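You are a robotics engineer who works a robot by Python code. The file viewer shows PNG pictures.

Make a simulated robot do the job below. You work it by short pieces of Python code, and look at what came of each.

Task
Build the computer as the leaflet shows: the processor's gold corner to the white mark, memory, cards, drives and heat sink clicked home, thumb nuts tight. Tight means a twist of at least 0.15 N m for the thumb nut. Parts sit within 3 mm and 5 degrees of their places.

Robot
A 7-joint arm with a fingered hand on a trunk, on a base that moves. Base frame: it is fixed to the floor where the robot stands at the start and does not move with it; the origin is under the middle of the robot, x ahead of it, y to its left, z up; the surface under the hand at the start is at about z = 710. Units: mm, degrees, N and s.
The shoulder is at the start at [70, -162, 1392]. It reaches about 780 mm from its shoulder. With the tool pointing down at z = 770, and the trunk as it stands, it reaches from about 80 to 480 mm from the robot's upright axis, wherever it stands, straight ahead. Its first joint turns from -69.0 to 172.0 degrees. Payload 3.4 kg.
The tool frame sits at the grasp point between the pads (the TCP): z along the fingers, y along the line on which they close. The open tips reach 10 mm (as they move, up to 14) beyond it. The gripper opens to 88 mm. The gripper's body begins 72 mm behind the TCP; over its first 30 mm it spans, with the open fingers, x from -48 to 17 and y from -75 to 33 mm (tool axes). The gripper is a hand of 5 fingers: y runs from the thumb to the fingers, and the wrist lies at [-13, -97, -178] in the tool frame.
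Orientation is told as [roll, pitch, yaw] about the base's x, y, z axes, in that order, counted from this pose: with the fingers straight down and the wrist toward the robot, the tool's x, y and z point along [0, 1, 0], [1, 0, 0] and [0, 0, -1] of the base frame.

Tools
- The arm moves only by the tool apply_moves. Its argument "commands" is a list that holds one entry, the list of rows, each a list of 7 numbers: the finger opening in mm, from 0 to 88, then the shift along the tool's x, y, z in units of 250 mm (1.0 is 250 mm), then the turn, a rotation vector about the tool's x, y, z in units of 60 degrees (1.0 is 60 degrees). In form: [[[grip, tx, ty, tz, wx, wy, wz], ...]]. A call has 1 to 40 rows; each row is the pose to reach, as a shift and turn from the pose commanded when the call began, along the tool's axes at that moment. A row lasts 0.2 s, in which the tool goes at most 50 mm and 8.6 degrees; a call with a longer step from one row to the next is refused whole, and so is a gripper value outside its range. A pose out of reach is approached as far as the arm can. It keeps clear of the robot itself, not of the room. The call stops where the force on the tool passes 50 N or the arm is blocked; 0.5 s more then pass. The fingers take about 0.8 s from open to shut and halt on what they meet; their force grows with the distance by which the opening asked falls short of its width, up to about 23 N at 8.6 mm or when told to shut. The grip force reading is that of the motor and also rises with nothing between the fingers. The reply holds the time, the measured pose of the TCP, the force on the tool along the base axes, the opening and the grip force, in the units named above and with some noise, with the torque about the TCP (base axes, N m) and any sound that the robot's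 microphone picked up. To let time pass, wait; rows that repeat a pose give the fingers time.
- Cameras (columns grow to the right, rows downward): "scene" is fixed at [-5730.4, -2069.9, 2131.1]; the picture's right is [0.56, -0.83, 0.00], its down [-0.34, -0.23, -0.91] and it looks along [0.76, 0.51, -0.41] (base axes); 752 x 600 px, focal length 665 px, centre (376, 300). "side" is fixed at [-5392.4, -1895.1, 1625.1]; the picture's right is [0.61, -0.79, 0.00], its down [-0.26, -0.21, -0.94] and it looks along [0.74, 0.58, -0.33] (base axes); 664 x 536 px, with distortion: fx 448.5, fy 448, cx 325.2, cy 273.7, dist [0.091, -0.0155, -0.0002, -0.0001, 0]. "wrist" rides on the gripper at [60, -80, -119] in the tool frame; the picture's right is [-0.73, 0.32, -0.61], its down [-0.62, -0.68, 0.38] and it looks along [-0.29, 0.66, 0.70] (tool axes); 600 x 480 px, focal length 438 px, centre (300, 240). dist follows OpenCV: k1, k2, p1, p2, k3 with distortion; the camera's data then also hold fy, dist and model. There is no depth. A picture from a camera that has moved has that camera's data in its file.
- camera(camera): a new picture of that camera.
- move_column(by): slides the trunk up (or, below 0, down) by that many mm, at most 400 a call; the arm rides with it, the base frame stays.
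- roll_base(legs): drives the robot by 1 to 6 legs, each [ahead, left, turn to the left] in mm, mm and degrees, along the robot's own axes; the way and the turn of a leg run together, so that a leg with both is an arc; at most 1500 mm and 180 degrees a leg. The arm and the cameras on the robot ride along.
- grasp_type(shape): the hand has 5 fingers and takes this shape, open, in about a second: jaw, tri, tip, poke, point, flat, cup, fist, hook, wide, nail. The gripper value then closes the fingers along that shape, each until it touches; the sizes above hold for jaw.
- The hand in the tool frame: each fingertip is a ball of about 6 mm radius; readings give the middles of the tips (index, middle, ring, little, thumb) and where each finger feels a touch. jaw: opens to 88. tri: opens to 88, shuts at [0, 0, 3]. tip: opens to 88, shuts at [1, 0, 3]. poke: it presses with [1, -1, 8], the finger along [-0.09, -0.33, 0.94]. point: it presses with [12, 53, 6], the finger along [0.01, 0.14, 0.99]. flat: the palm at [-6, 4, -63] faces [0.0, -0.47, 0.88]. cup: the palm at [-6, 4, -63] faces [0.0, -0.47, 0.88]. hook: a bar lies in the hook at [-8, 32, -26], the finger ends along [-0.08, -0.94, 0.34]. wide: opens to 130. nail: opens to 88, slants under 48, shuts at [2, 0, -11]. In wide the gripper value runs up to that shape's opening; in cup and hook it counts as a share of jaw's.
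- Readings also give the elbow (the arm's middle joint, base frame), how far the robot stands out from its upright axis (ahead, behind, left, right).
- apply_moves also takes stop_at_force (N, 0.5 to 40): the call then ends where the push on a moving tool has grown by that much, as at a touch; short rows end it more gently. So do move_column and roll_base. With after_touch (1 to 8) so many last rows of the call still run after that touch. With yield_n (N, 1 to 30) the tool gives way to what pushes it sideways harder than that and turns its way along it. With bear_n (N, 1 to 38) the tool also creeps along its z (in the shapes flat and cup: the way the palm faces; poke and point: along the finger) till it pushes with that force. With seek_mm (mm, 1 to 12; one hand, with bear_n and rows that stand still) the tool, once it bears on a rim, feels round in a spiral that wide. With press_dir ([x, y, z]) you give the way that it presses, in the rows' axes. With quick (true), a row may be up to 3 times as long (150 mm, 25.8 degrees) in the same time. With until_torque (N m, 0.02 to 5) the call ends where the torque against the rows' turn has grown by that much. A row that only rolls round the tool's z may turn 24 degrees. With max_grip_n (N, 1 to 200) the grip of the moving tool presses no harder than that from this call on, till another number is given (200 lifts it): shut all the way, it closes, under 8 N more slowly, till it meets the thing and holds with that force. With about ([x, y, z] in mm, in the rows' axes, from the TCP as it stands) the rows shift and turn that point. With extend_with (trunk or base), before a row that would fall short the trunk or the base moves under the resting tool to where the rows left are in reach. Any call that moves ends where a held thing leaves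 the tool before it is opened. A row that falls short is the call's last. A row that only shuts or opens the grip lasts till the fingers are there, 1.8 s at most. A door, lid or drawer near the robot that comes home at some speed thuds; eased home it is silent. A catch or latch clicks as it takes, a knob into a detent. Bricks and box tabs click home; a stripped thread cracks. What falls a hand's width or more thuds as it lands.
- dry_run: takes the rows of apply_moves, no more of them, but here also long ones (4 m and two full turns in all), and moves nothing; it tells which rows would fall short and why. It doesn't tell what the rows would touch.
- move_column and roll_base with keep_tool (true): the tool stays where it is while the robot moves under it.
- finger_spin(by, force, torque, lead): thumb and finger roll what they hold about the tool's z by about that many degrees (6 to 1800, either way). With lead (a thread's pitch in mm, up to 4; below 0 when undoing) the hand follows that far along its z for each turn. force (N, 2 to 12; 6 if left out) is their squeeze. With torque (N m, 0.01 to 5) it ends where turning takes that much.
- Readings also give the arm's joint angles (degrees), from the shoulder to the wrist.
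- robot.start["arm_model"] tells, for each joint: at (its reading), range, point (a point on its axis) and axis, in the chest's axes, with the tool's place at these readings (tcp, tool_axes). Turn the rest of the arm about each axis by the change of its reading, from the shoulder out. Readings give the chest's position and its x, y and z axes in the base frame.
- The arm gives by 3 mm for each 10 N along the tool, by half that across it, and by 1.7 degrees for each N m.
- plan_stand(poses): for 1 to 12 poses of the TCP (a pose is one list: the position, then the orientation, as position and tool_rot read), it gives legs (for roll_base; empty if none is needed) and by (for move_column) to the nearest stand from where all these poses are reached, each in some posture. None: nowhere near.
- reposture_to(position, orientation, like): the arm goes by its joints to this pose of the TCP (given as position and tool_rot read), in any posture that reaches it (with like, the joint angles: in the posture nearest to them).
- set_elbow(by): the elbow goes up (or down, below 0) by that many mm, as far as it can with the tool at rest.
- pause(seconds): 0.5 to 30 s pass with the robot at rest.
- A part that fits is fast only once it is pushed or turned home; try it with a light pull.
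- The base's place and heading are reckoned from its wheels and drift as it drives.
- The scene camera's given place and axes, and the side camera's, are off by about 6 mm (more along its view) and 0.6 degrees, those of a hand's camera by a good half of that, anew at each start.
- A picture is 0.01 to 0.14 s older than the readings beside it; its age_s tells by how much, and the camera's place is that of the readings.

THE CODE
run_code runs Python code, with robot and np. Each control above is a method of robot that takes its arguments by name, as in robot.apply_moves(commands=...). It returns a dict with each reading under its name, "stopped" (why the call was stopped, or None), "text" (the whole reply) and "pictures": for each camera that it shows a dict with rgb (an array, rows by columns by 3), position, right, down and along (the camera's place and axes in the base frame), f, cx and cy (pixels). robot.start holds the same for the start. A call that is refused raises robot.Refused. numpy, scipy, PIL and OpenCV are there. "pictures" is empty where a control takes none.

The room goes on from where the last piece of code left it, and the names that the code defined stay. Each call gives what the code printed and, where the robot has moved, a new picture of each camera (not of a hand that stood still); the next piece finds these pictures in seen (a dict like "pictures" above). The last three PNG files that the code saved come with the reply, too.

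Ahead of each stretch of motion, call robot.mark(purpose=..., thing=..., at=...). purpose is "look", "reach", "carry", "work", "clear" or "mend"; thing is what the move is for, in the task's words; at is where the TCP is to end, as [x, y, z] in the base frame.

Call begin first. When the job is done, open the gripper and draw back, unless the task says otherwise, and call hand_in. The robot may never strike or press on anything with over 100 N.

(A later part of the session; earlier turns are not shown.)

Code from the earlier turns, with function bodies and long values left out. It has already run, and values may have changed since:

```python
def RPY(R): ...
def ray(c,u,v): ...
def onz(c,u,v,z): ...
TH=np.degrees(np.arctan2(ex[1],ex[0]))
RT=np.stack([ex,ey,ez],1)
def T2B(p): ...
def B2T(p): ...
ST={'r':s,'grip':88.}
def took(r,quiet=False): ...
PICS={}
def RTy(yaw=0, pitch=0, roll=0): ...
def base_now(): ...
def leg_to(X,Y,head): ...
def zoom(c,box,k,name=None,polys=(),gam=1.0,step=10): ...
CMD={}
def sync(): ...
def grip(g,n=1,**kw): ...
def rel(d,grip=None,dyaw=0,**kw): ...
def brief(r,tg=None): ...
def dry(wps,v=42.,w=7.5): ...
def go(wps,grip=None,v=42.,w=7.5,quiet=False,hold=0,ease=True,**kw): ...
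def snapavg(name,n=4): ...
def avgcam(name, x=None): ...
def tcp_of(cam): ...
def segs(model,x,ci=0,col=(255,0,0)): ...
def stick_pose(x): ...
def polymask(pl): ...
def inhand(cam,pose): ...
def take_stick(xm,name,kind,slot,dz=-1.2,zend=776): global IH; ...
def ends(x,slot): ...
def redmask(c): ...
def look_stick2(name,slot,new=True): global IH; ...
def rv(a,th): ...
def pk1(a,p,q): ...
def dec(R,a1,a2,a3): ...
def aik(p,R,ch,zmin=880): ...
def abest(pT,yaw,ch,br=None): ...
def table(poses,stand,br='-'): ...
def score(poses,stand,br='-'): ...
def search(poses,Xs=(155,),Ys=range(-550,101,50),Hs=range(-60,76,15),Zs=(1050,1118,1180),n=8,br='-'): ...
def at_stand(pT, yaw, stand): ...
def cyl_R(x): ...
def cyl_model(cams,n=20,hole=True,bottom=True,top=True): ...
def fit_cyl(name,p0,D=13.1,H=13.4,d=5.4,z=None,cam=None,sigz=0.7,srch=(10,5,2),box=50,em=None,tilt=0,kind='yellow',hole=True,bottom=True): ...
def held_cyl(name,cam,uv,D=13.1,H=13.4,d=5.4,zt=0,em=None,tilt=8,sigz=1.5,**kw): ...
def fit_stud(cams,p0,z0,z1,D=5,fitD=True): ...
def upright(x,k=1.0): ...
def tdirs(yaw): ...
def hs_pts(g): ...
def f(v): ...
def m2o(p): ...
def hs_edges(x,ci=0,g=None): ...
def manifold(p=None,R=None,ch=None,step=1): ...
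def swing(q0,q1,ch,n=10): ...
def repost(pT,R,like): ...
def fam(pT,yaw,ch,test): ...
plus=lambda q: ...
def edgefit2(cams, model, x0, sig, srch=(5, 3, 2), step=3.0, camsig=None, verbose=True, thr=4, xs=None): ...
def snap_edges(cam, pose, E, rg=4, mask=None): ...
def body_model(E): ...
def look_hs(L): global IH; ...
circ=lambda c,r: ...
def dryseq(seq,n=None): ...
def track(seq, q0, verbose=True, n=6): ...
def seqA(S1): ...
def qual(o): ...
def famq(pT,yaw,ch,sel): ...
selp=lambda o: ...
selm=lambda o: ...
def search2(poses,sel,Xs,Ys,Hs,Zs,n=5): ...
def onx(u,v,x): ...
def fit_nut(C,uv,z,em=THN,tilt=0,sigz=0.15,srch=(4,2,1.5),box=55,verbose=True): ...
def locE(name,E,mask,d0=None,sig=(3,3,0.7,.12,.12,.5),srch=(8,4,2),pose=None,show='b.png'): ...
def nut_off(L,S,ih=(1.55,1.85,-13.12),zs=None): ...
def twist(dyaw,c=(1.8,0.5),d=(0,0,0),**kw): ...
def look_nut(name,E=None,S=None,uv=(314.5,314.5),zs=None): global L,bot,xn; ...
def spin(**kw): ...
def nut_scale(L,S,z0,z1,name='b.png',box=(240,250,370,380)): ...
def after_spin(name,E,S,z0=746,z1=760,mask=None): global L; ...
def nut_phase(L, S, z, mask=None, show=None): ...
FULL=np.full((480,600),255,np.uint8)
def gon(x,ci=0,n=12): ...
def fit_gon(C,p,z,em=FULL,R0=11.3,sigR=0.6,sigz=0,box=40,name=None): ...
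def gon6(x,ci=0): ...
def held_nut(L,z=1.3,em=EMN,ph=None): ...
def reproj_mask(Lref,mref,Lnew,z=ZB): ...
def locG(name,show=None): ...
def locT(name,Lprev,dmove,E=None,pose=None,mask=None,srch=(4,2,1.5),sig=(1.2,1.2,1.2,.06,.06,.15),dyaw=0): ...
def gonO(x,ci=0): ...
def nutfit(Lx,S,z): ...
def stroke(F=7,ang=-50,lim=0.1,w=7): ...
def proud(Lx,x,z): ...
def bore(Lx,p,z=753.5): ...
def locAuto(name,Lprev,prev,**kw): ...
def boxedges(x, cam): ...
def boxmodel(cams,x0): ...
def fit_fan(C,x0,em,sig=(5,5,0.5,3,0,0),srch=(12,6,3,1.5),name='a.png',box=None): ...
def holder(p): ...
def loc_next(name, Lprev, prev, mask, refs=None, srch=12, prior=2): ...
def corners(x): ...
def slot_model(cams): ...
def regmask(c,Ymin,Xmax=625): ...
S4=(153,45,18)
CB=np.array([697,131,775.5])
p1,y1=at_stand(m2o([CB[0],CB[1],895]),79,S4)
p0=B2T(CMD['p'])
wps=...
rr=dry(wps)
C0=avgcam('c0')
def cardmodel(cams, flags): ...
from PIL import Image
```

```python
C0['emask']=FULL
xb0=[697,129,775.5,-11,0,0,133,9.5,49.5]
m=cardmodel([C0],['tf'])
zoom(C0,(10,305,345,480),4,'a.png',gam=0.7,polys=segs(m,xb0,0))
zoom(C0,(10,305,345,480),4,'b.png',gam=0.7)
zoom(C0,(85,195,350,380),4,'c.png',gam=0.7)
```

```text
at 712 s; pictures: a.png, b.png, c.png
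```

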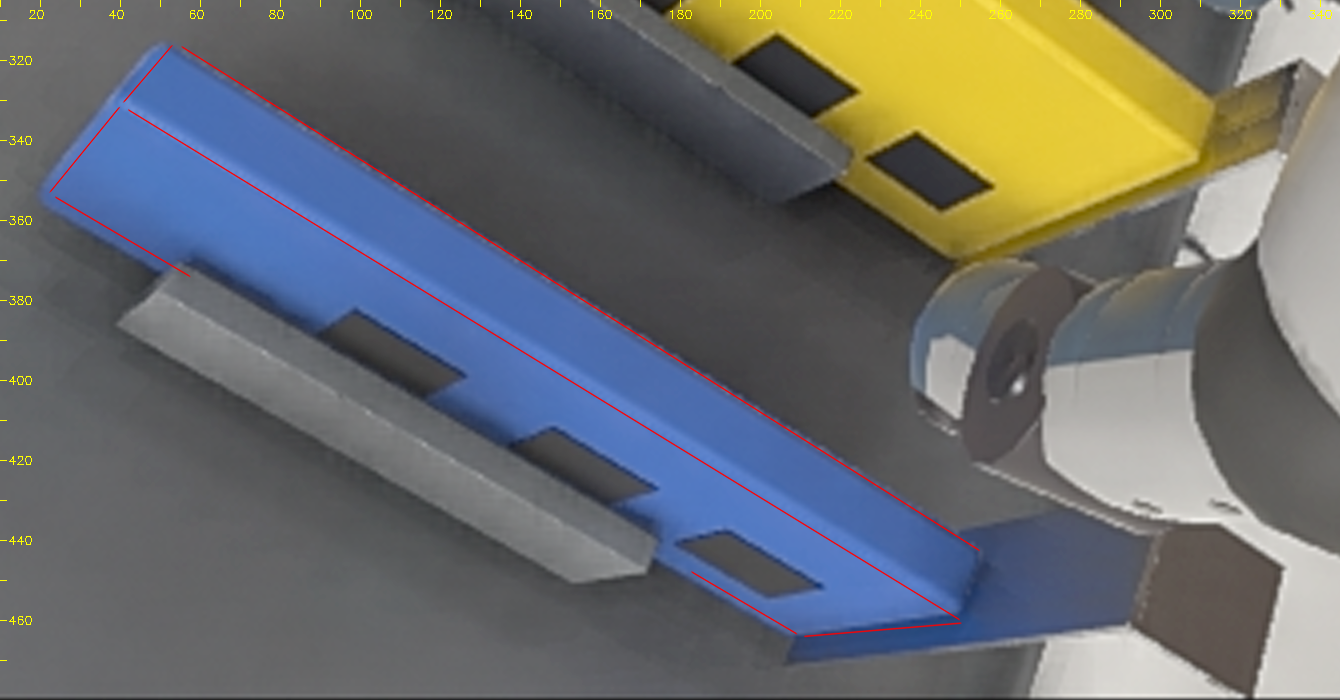

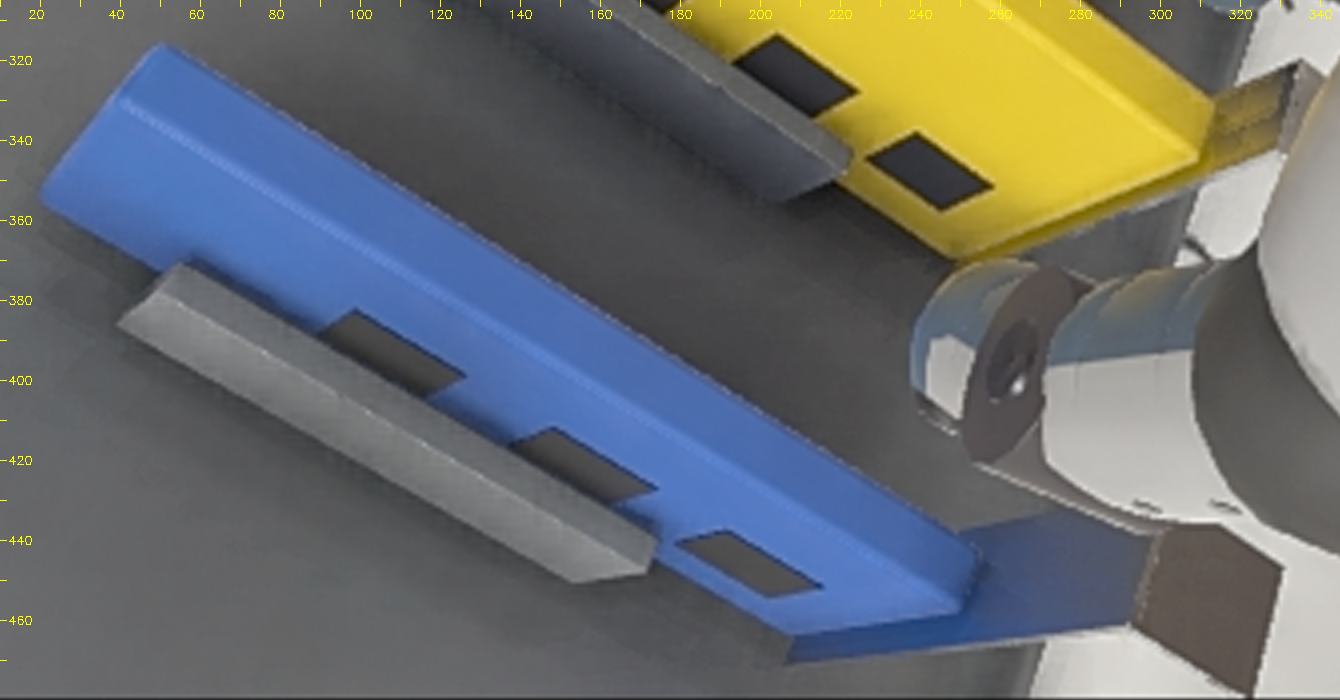

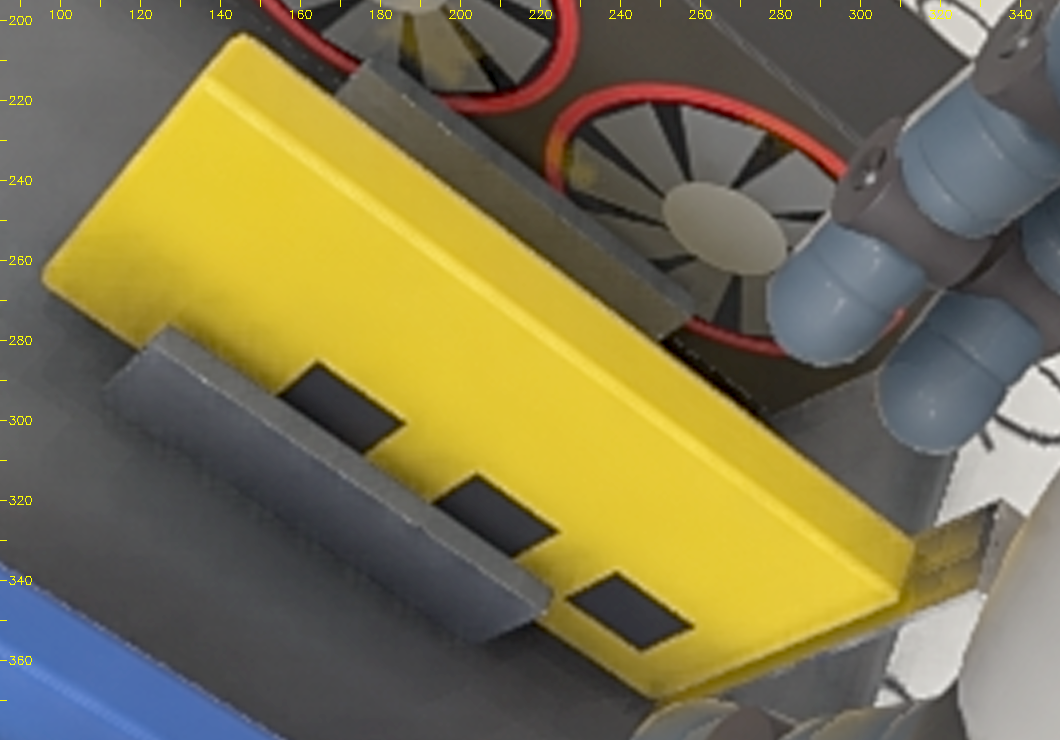

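```python
xb=edgefit2([C0],m,xb0,[3,3,0.5,2,0,0,2,1,1],srch=(4,3,2,1.5))
o,R=stick_pose(xb[:6])
for uv,z in [((292.5,461),816.5),((300,437),816.5),((330.5,447),816.5),((324,479),816.5),((206,471),726)]:
    P=B2T(onz(C0,*uv,z)); print(P.round(1),(R.T@(P-o)).round(1))
for uv,z in [((177,441.5),0),((191,437),0),((216,451.5),0),((203,454.5),0),((139,416),0),((148.5,411.5),0),((175,427),0),((89,389),0),((99,382),0),((126.5,399),0)]:
    d=ray(C0,*uv); n=RT@R[:,1]; p0=T2B(o+R@[0,-xb[7]/2,0]); P=B2T(C0['position']+d*((p0-C0['position'])@n)/(d@n)); print((R.T@(P-o)).round(1))
zoom(C0,(10,305,345,480),4,'a.png',gam=0.7,polys=segs(m,xb,0))
Image.fromarray(PICS['matL1']['rgb']).resize((1200,960),Image.LANCZOS).save('b.png')
Image.fromarray(PICS['f0']['rgb']).resize((1200,960),Image.LANCZOS).save('c.png')
```

```text
edgefit2 [697.11, 129.84, 775.59, -10.58, 0.0, 0.0, 136.08, 8.07, 49.28] n 201 med 0.23 in 0.97
[760.7 109.6 816.5] [66.2 -8.3 40.9]
[763.  121.7 816.5] [66.3  4.  40.9]
[784.2 122.3 816.5] [87.   8.6 40.9]
[782.3 106.3 816.5] [88.1 -7.5 40.9]
[759.7 107.2 726. ] [ 65.7 -10.8 -49.6]
[ 39.7  -4.  -51.2]
[ 37.8  -4.  -27.5]
[ 56.4  -4.  -27. ]
[ 58.  -4. -47.]
[  8.2  -4.  -44.6]
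[  7.1  -4.  -26.8]
[ 25.6  -4.  -26.6]
[-25.   -4.  -48.5]
[-25.7  -4.  -26.4]
[ -7.4  -4.  -27.7]
at 712 s; pictures: a.png, b.png, c.png
```

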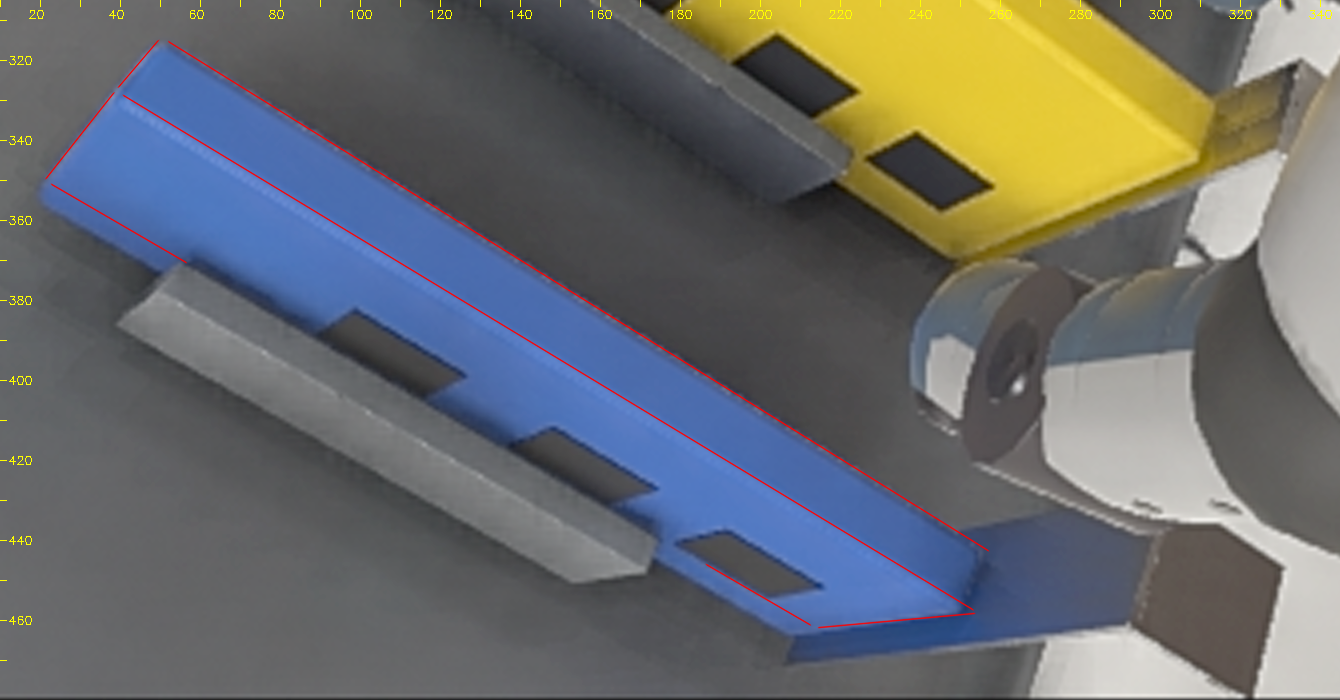

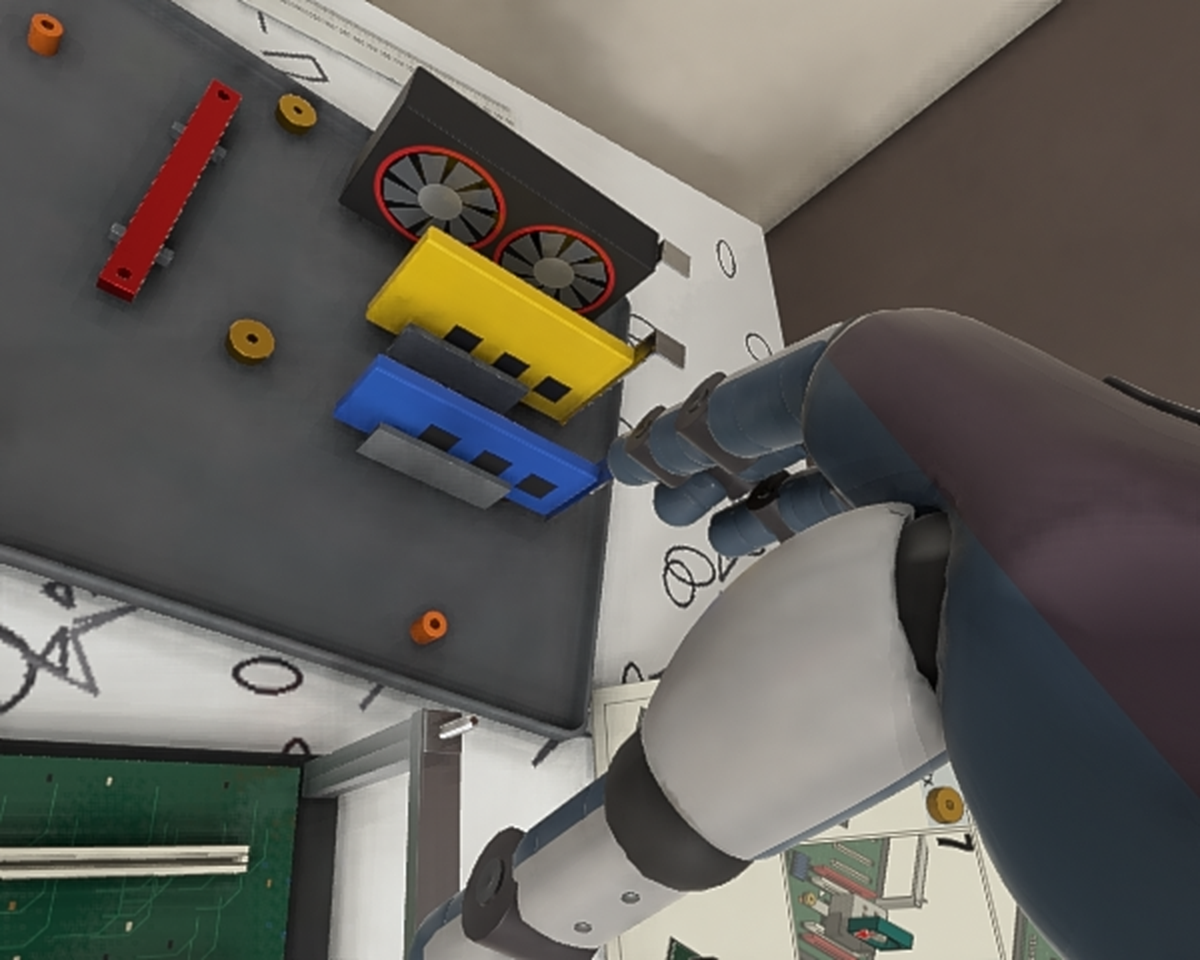

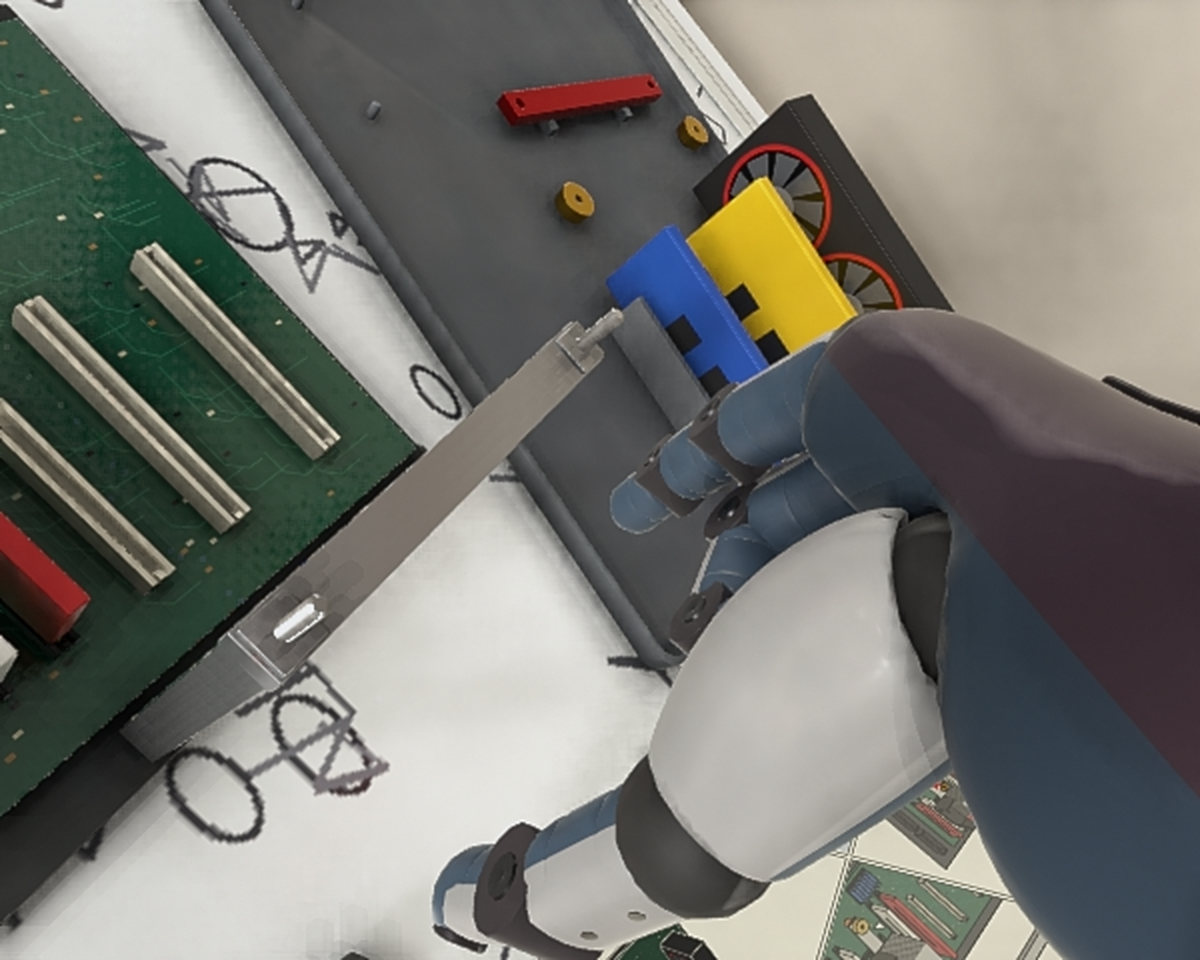

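```python
def rbox(cams,flags,rr=1.5):
    def m(x,ci=0):
        o,R=stick_pose(x[:6]); r=rr; a,b,h=x[6]/2-r,x[7]/2-r,x[8]-r; f=flags[ci]; cp=R.T@(B2T(cams[ci]['position'])-o); cen=np.array([0,0,-x[8]/2])
        E=[([-a,b,-r],[a-3,b,-r]),([-a,-b,-h],[-a+(20 if 'b' not in f else 2*a-2),-b,-h])]
        if cp[0]>-a: E+=[([-a,-b,-r],[-a,b,-r]),([-a,-b,-r],[-a,-b,-h])]
        else: E+=[([-a,b,-r],[-a,b,-h]),([-a,-b,-h],[-a,b,-h])]
        if 'f' in f: E+=[([a-22,-b,-h],[a-1,-b,-h])]
        if 'v' in f: E+=[([a,-b,-r-2],[a,-b,-h+1])]
        out=[]
        for A,B in E:
            A=np.array(A,float);B=np.array(B,float); n=np.cross(B-A,A-cp); n/=np.linalg.norm(n)
            if n@((A+B)/2-cen)<0: n=-n
            out.append((A+n*r,B+n*r))
        return (o+np.array(out)@R.T)@RT.T
    return m
mb=rbox([C0],['fv'])
xb=edgefit2([C0],mb,[697,129,775.5,-10.6,0,0,135,10,49.5],[3,3,0.5,2,0,0,2,0.3,1],srch=(3,2,1.5),step=2)
zoom(C0,(10,305,345,480),4,'a.png',gam=0.7,polys=segs(mb,xb,0))
print(B2T(C0['position']), B2T(tcp_of(C0)[0]), RPY(tcp_of(C0)[1])-[0,0,TH], B2T(CMD['p']), RPY(CMD['R'])-[0,0,TH])
```

```text
edgefit2 [695.64, 129.1, 775.65, -10.67, 0.0, 0.0, 133.51, 10.78, 51.82] n 187 med 0.27 in 0.99
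[ 618.82732348   66.99989761 1013.81326297] [696.79334916 132.89435346 894.08596806] [ 0.06632272 -0.34665401 78.59353052] [696.52361518 133.32240432 893.7       ] [ 0.1        -0.4        78.56907422]
at 712 s; pictures: a.png
```

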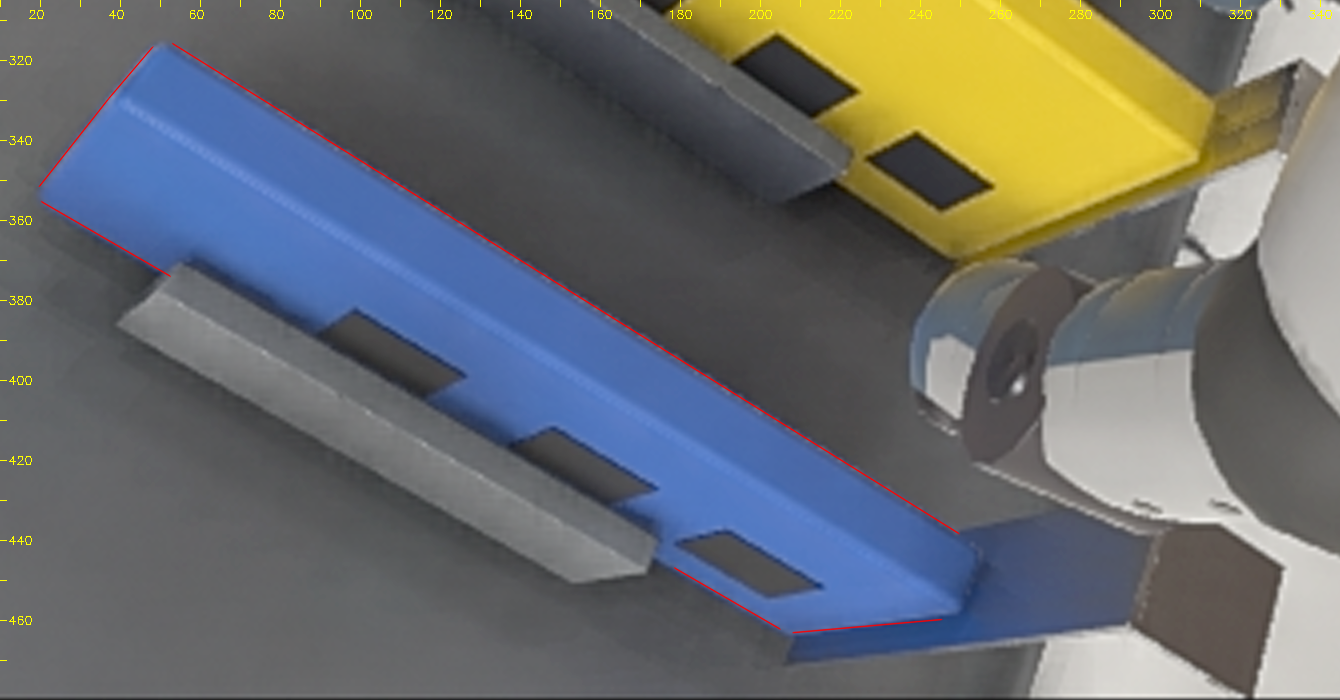

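```python
robot.mark(purpose='reach',thing='blue card',at=T2B([697,128.9,766]).tolist())
pa,Ra=tcp_of(C0); tg=np.array([697,128.9,766]); Rt=RTy(79.3)@Ra.T@CMD['R']; off=CMD['p']-pa
r=go([(T2B([697,128.9,800])+off,Rt),(T2B(tg)+off,Rt)],grip=30,v=30,hold=1)
snapavg('c1'); C1=avgcam('c1'); print(B2T(tcp_of(C1)[0]),RPY(tcp_of(C1)[1])-[0,0,TH])
mb1=rbox([C1],['fv'])
zoom(C1,(0,0,600,480),2,'a.png',gam=0.7,polys=segs(mb1,xb,0),step=20)
```

```text
t=714.4 T=[695.3, 127.8, 768.1] rot=[0.1, -0.3, 79.1] F=[-0.0, -0.4, -0.1] M=[-0.01, 0.01, 0.0] w=29.7 ff=0.0 q=[53, 30, -81, 61, 95, -36, -47] err=[-1.4, -1.5, 2.5]
[695.97747447 128.76280562 767.89368302] [ 0.04179069 -0.24742332 79.08148507]
at 714 s; pictures: scene, wrist, side, a.png
```

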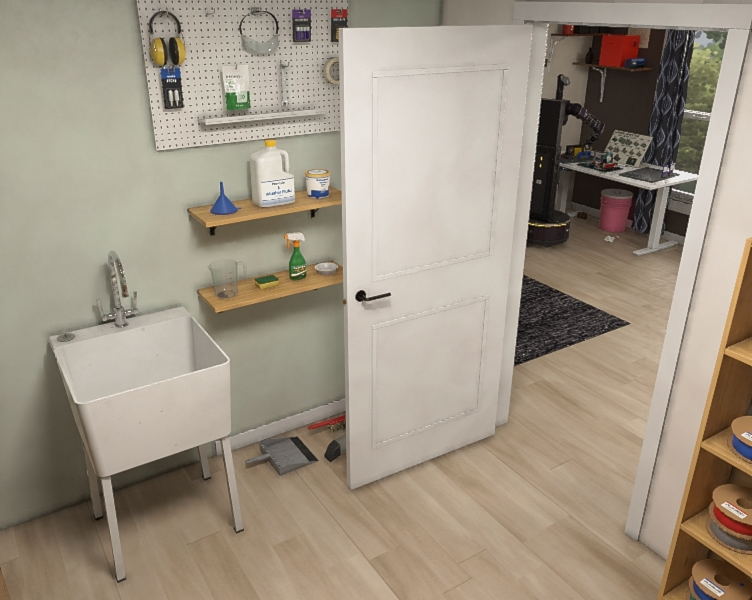

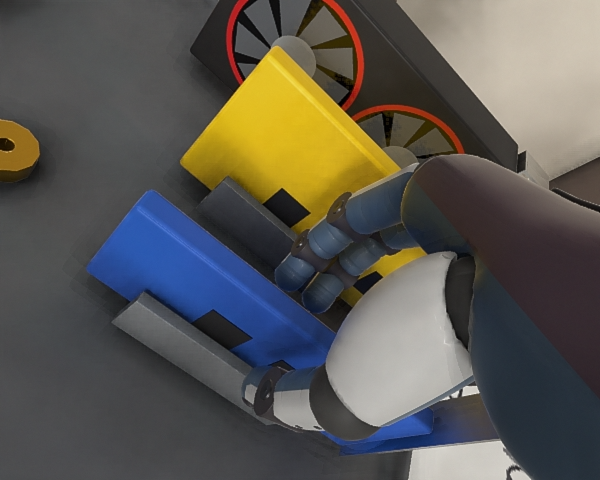

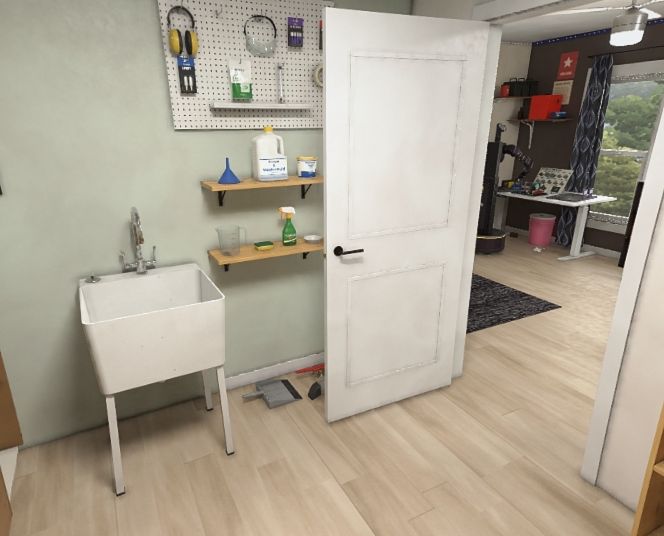

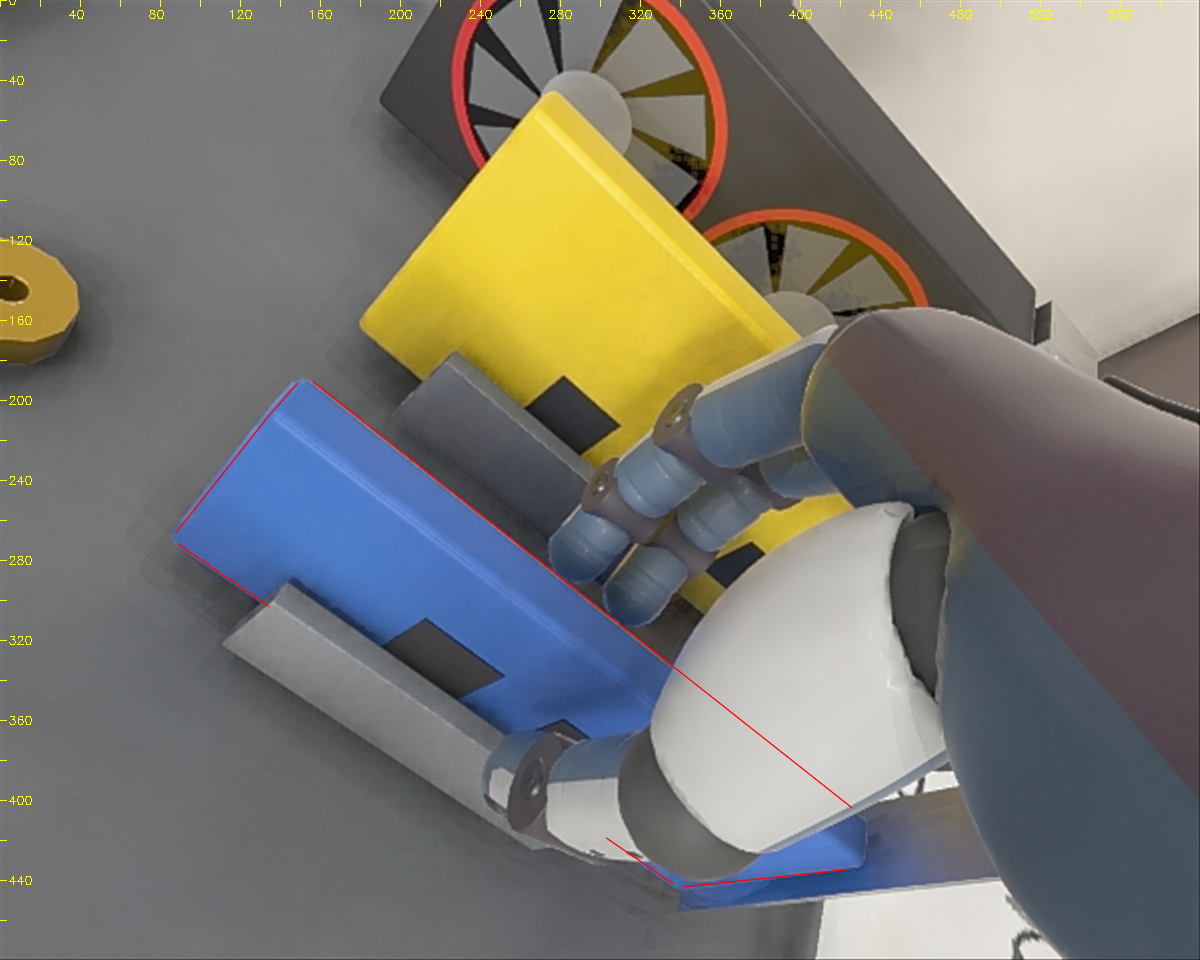

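```python
EMC=polymask([(272,262),(300,232),(345,190),(420,150),(600,140),(600,480),(520,480),(468,380),(378,432),(372,444),(345,446),(325,436),(262,422),(238,400),(240,368),(268,360),(318,362),(326,330),(296,316),(274,296)])
C1['emask']=EMC
mb2=rbox([C0,C1],['fv','v'])
xb=edgefit2([C0,C1],mb2,xb,[3,3,1,2,1,1,2,0.5,2],srch=(3,2,1.5),step=2,camsig=[.4,.4,.4,.06,.06,.06]); cs=edgefit2.cams
zoom(cs[1],(70,170,520,470),3,'a.png',gam=0.7,polys=segs(mb2,xb,1),step=20)
print('in tool',inhand(cs[1],stick_pose(xb[:6]))[0].round(2))
my2=rbox([C0,C1],['fv',''])
xy=edgefit2([C0,C1],my2,[711,200,796,-10.7,0,0,134,10.5,71],[3,3,1,2,1,1,2,0.5,2],srch=(6,3,2,1.5),step=2,camsig=[.4,.4,.4,.06,.06,.06]); cs2=edgefit2.cams
zoom(cs2[0],(85,195,350,380),4,'b.png',gam=0.7,polys=segs(my2,xy,0))
```

```text
edgefit2 [695.1, 128.97, 776.24, -10.73, -0.56, -0.14, 133.33, 10.55, 51.69] n 350 med 0.03 in 0.99
[[-0.26 -0.12  0.11 -0.01  0.03 -0.01]
 [ 0.27  0.13 -0.21  0.01 -0.01  0.01]]
in tool [ 1.16 -0.13 -8.53]
edgefit2 [710.21, 200.92, 797.23, -10.66, -0.26, -0.09, 136.51, 10.34, 68.41] n 324 med 0.01 in 0.97
[[-0.16  0.18  0.08  0.02  0.02  0.01]
 [ 0.18 -0.19 -0.28 -0.02 -0.01 -0.01]]
at 714 s; pictures: a.png, b.png
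```

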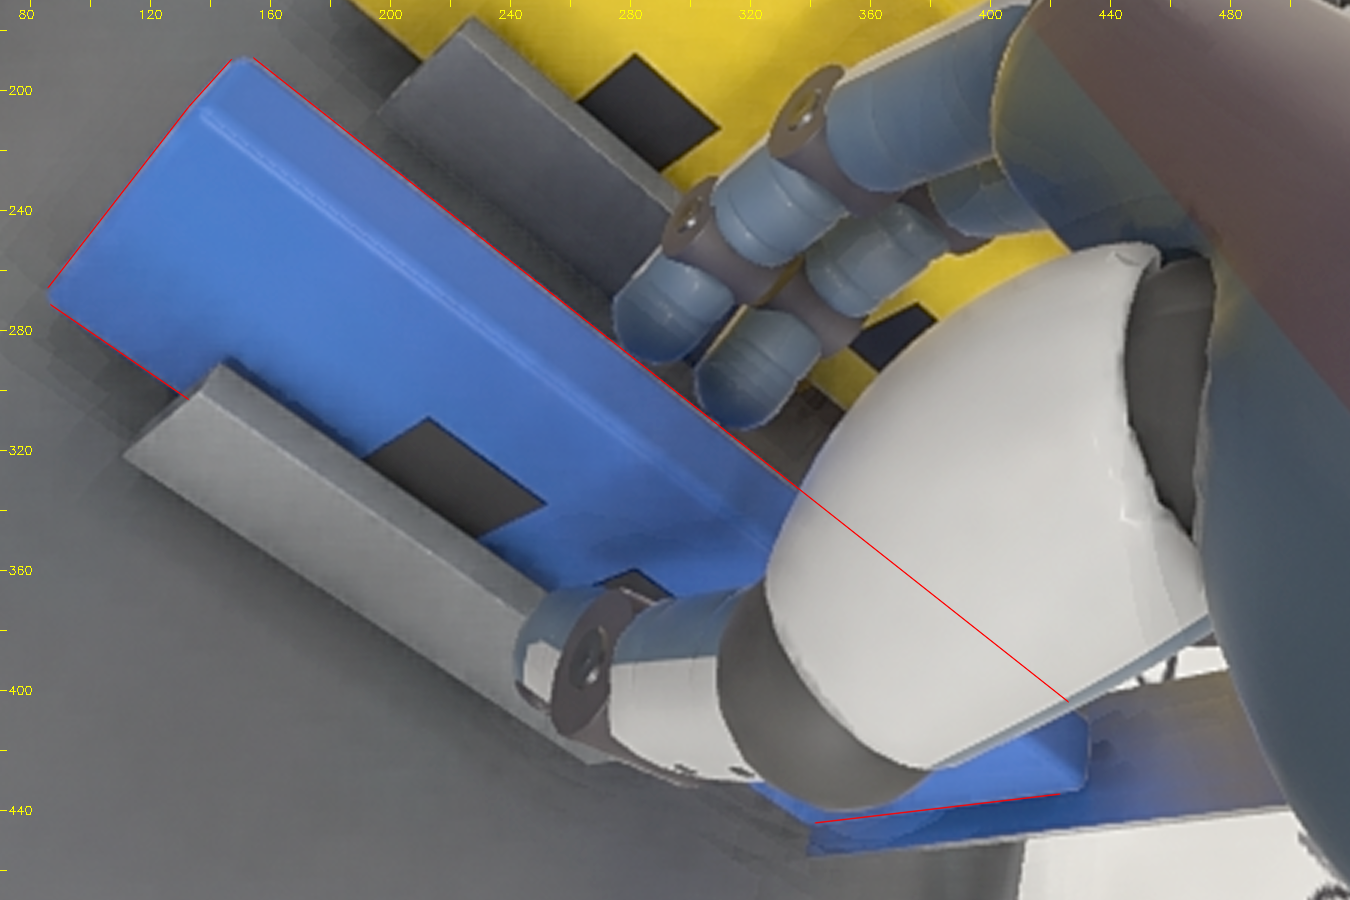

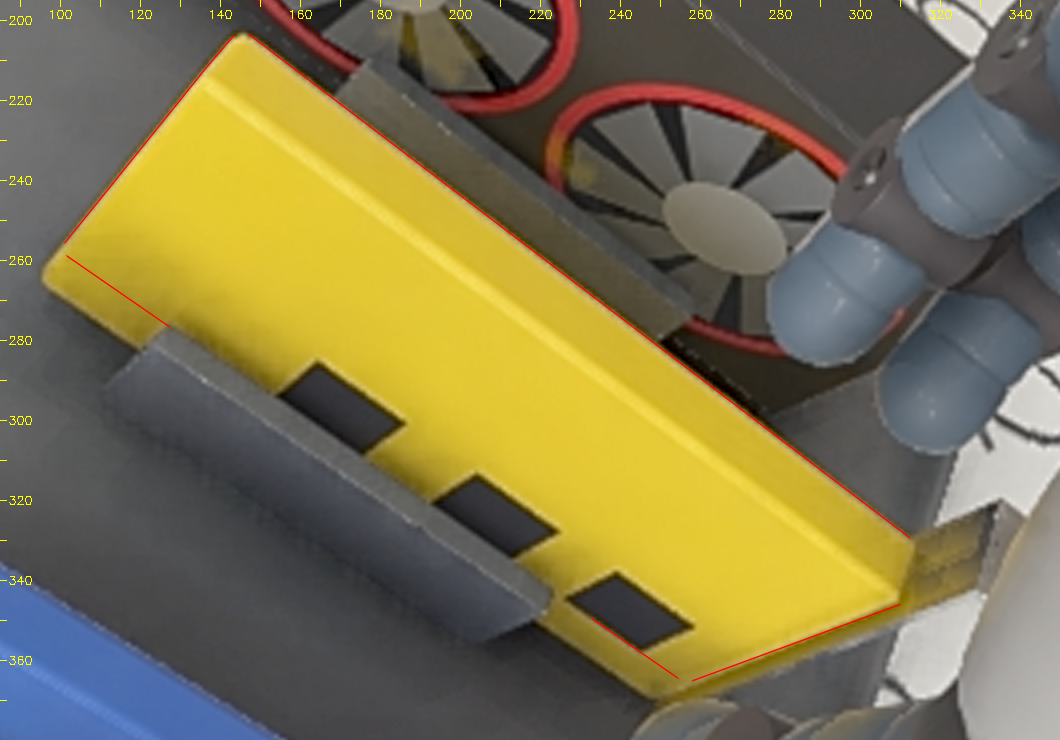

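```python
C1r=cs[1]; xb_ref=xb.copy()
grip(0,n=2,max_grip_n=15); print(ST['r']['fingertips']); snapavg('c2'); C2=avgcam('c2')
zoom(C2,(70,170,520,470),3,'a.png',gam=0.7,polys=segs(rbox([C2],['v']),xb,0),step=20)
```

```text
t=716.3 T=[695.4, 127.8, 768.0] rot=[0.1, -0.3, 79.1] F=[0.3, 0.3, -0.2] M=[-0.01, -0.0, 0.03] w=2.1 ff=15.3 q=[53, 30, -81, 61, 95, -36, -47]
   | mean force: [0.1, -0.01, 0.1]
   | touch: [[6.1, 2.9, 3.5], [-5.8, 3.0, 2.9], -, -, [0.5, -7.1, 2.4]]
[[6.2, 6.6, 4.2], [-6.0, 5.8, 3.5], [-20.9, -6.3, -51.2], [-30.0, -7.2, -56.6], [0.3, -11.2, 2.6]]
at 716 s; pictures: scene, wrist, side, a.png
```

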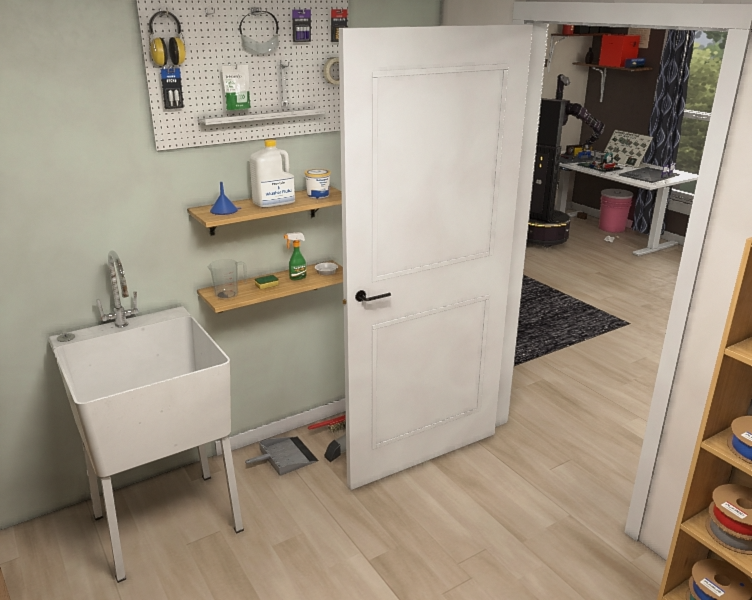

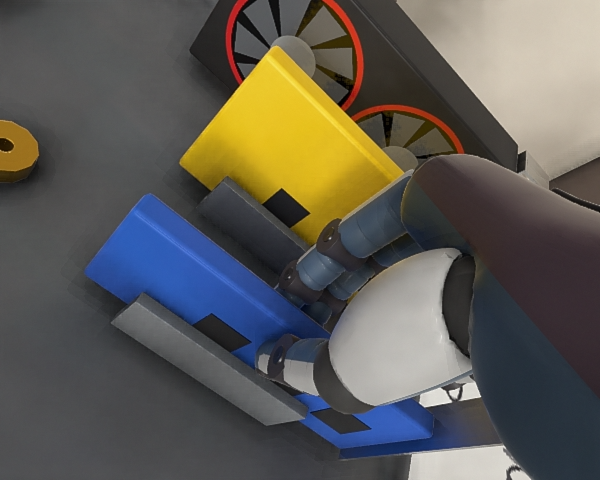

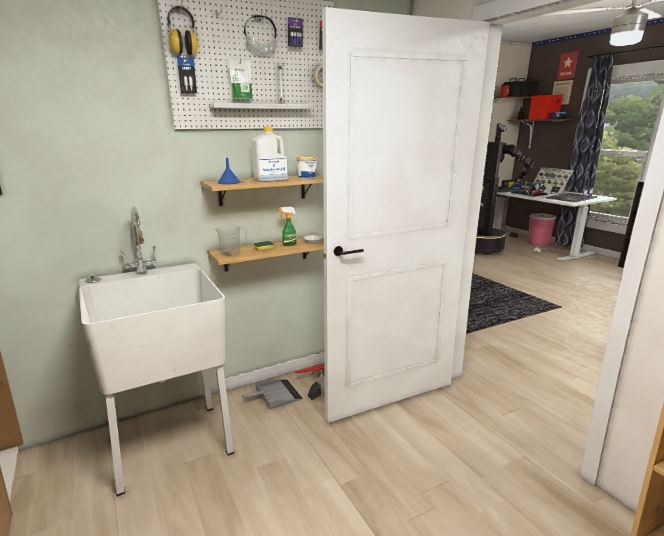

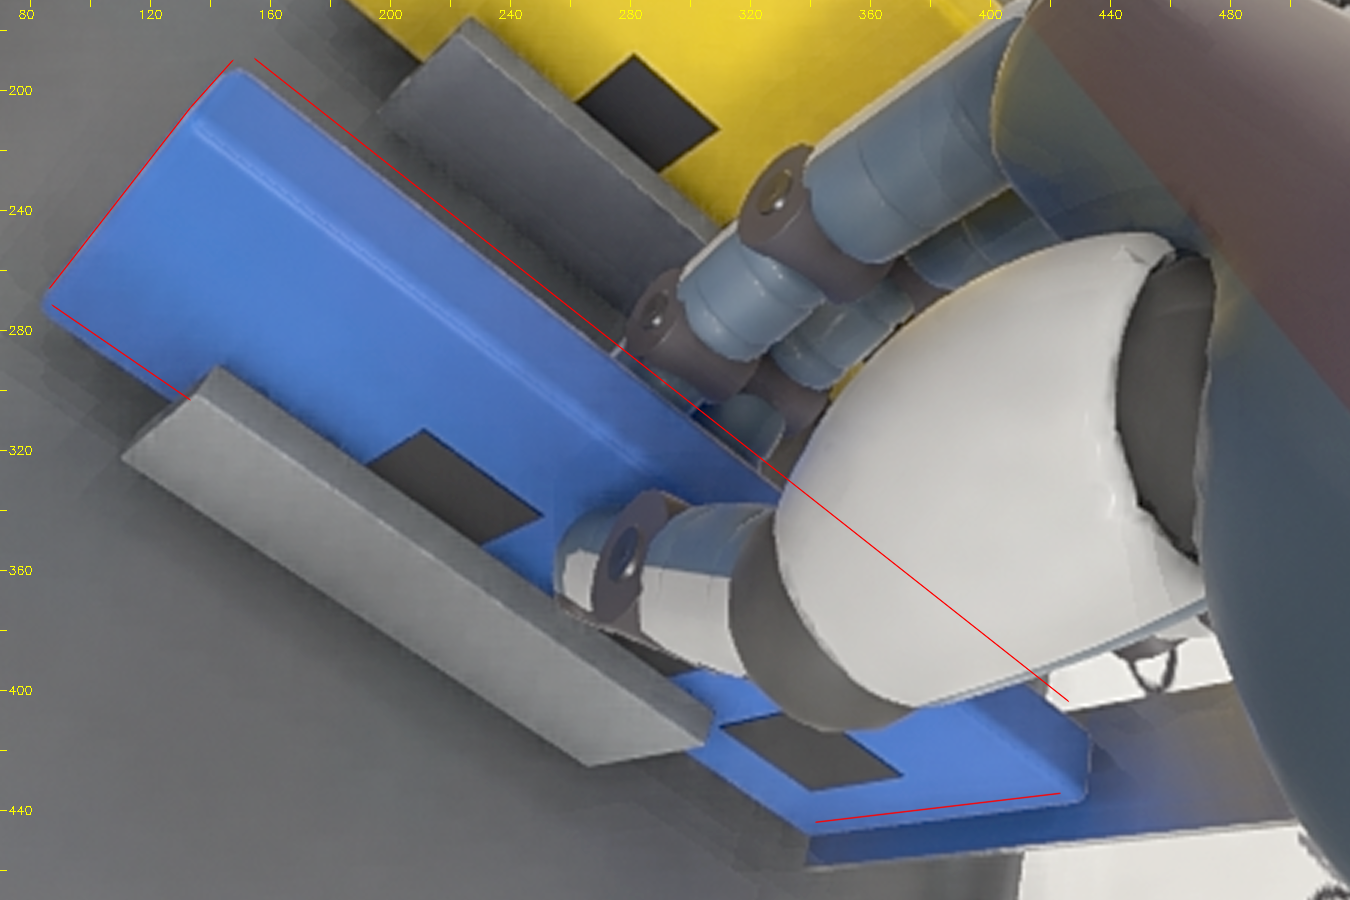

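```python
robot.mark(purpose='carry',thing='blue card',at=T2B([563,-150,779]).tolist())
r=rel([0,0,52],v=14,hold=2)
snapavg('c3'); C3=avgcam('c3')
zoom(C3,(70,170,520,470),3,'a.png',gam=0.7,step=20)
```

```text
t=717.9 T=[696.7, 127.9, 818.0] rot=[0.1, -0.3, 79.1] F=[-0.4, -0.2, -0.9] M=[0.01, 0.04, -0.02] w=1.1 ff=15.0 q=[59, 36, -85, 72, 92, -38, -36] err=[-0.0, -1.4, 0.4]
   | mean force: [0.14, -0.5, -0.84]
   | touch: [[6.9, 3.4, 3.9], [-6.7, 2.9, 3.6], -, -, [-0.4, -7.1, 3.3]]
at 718 s; pictures: scene, wrist, side, a.png
```

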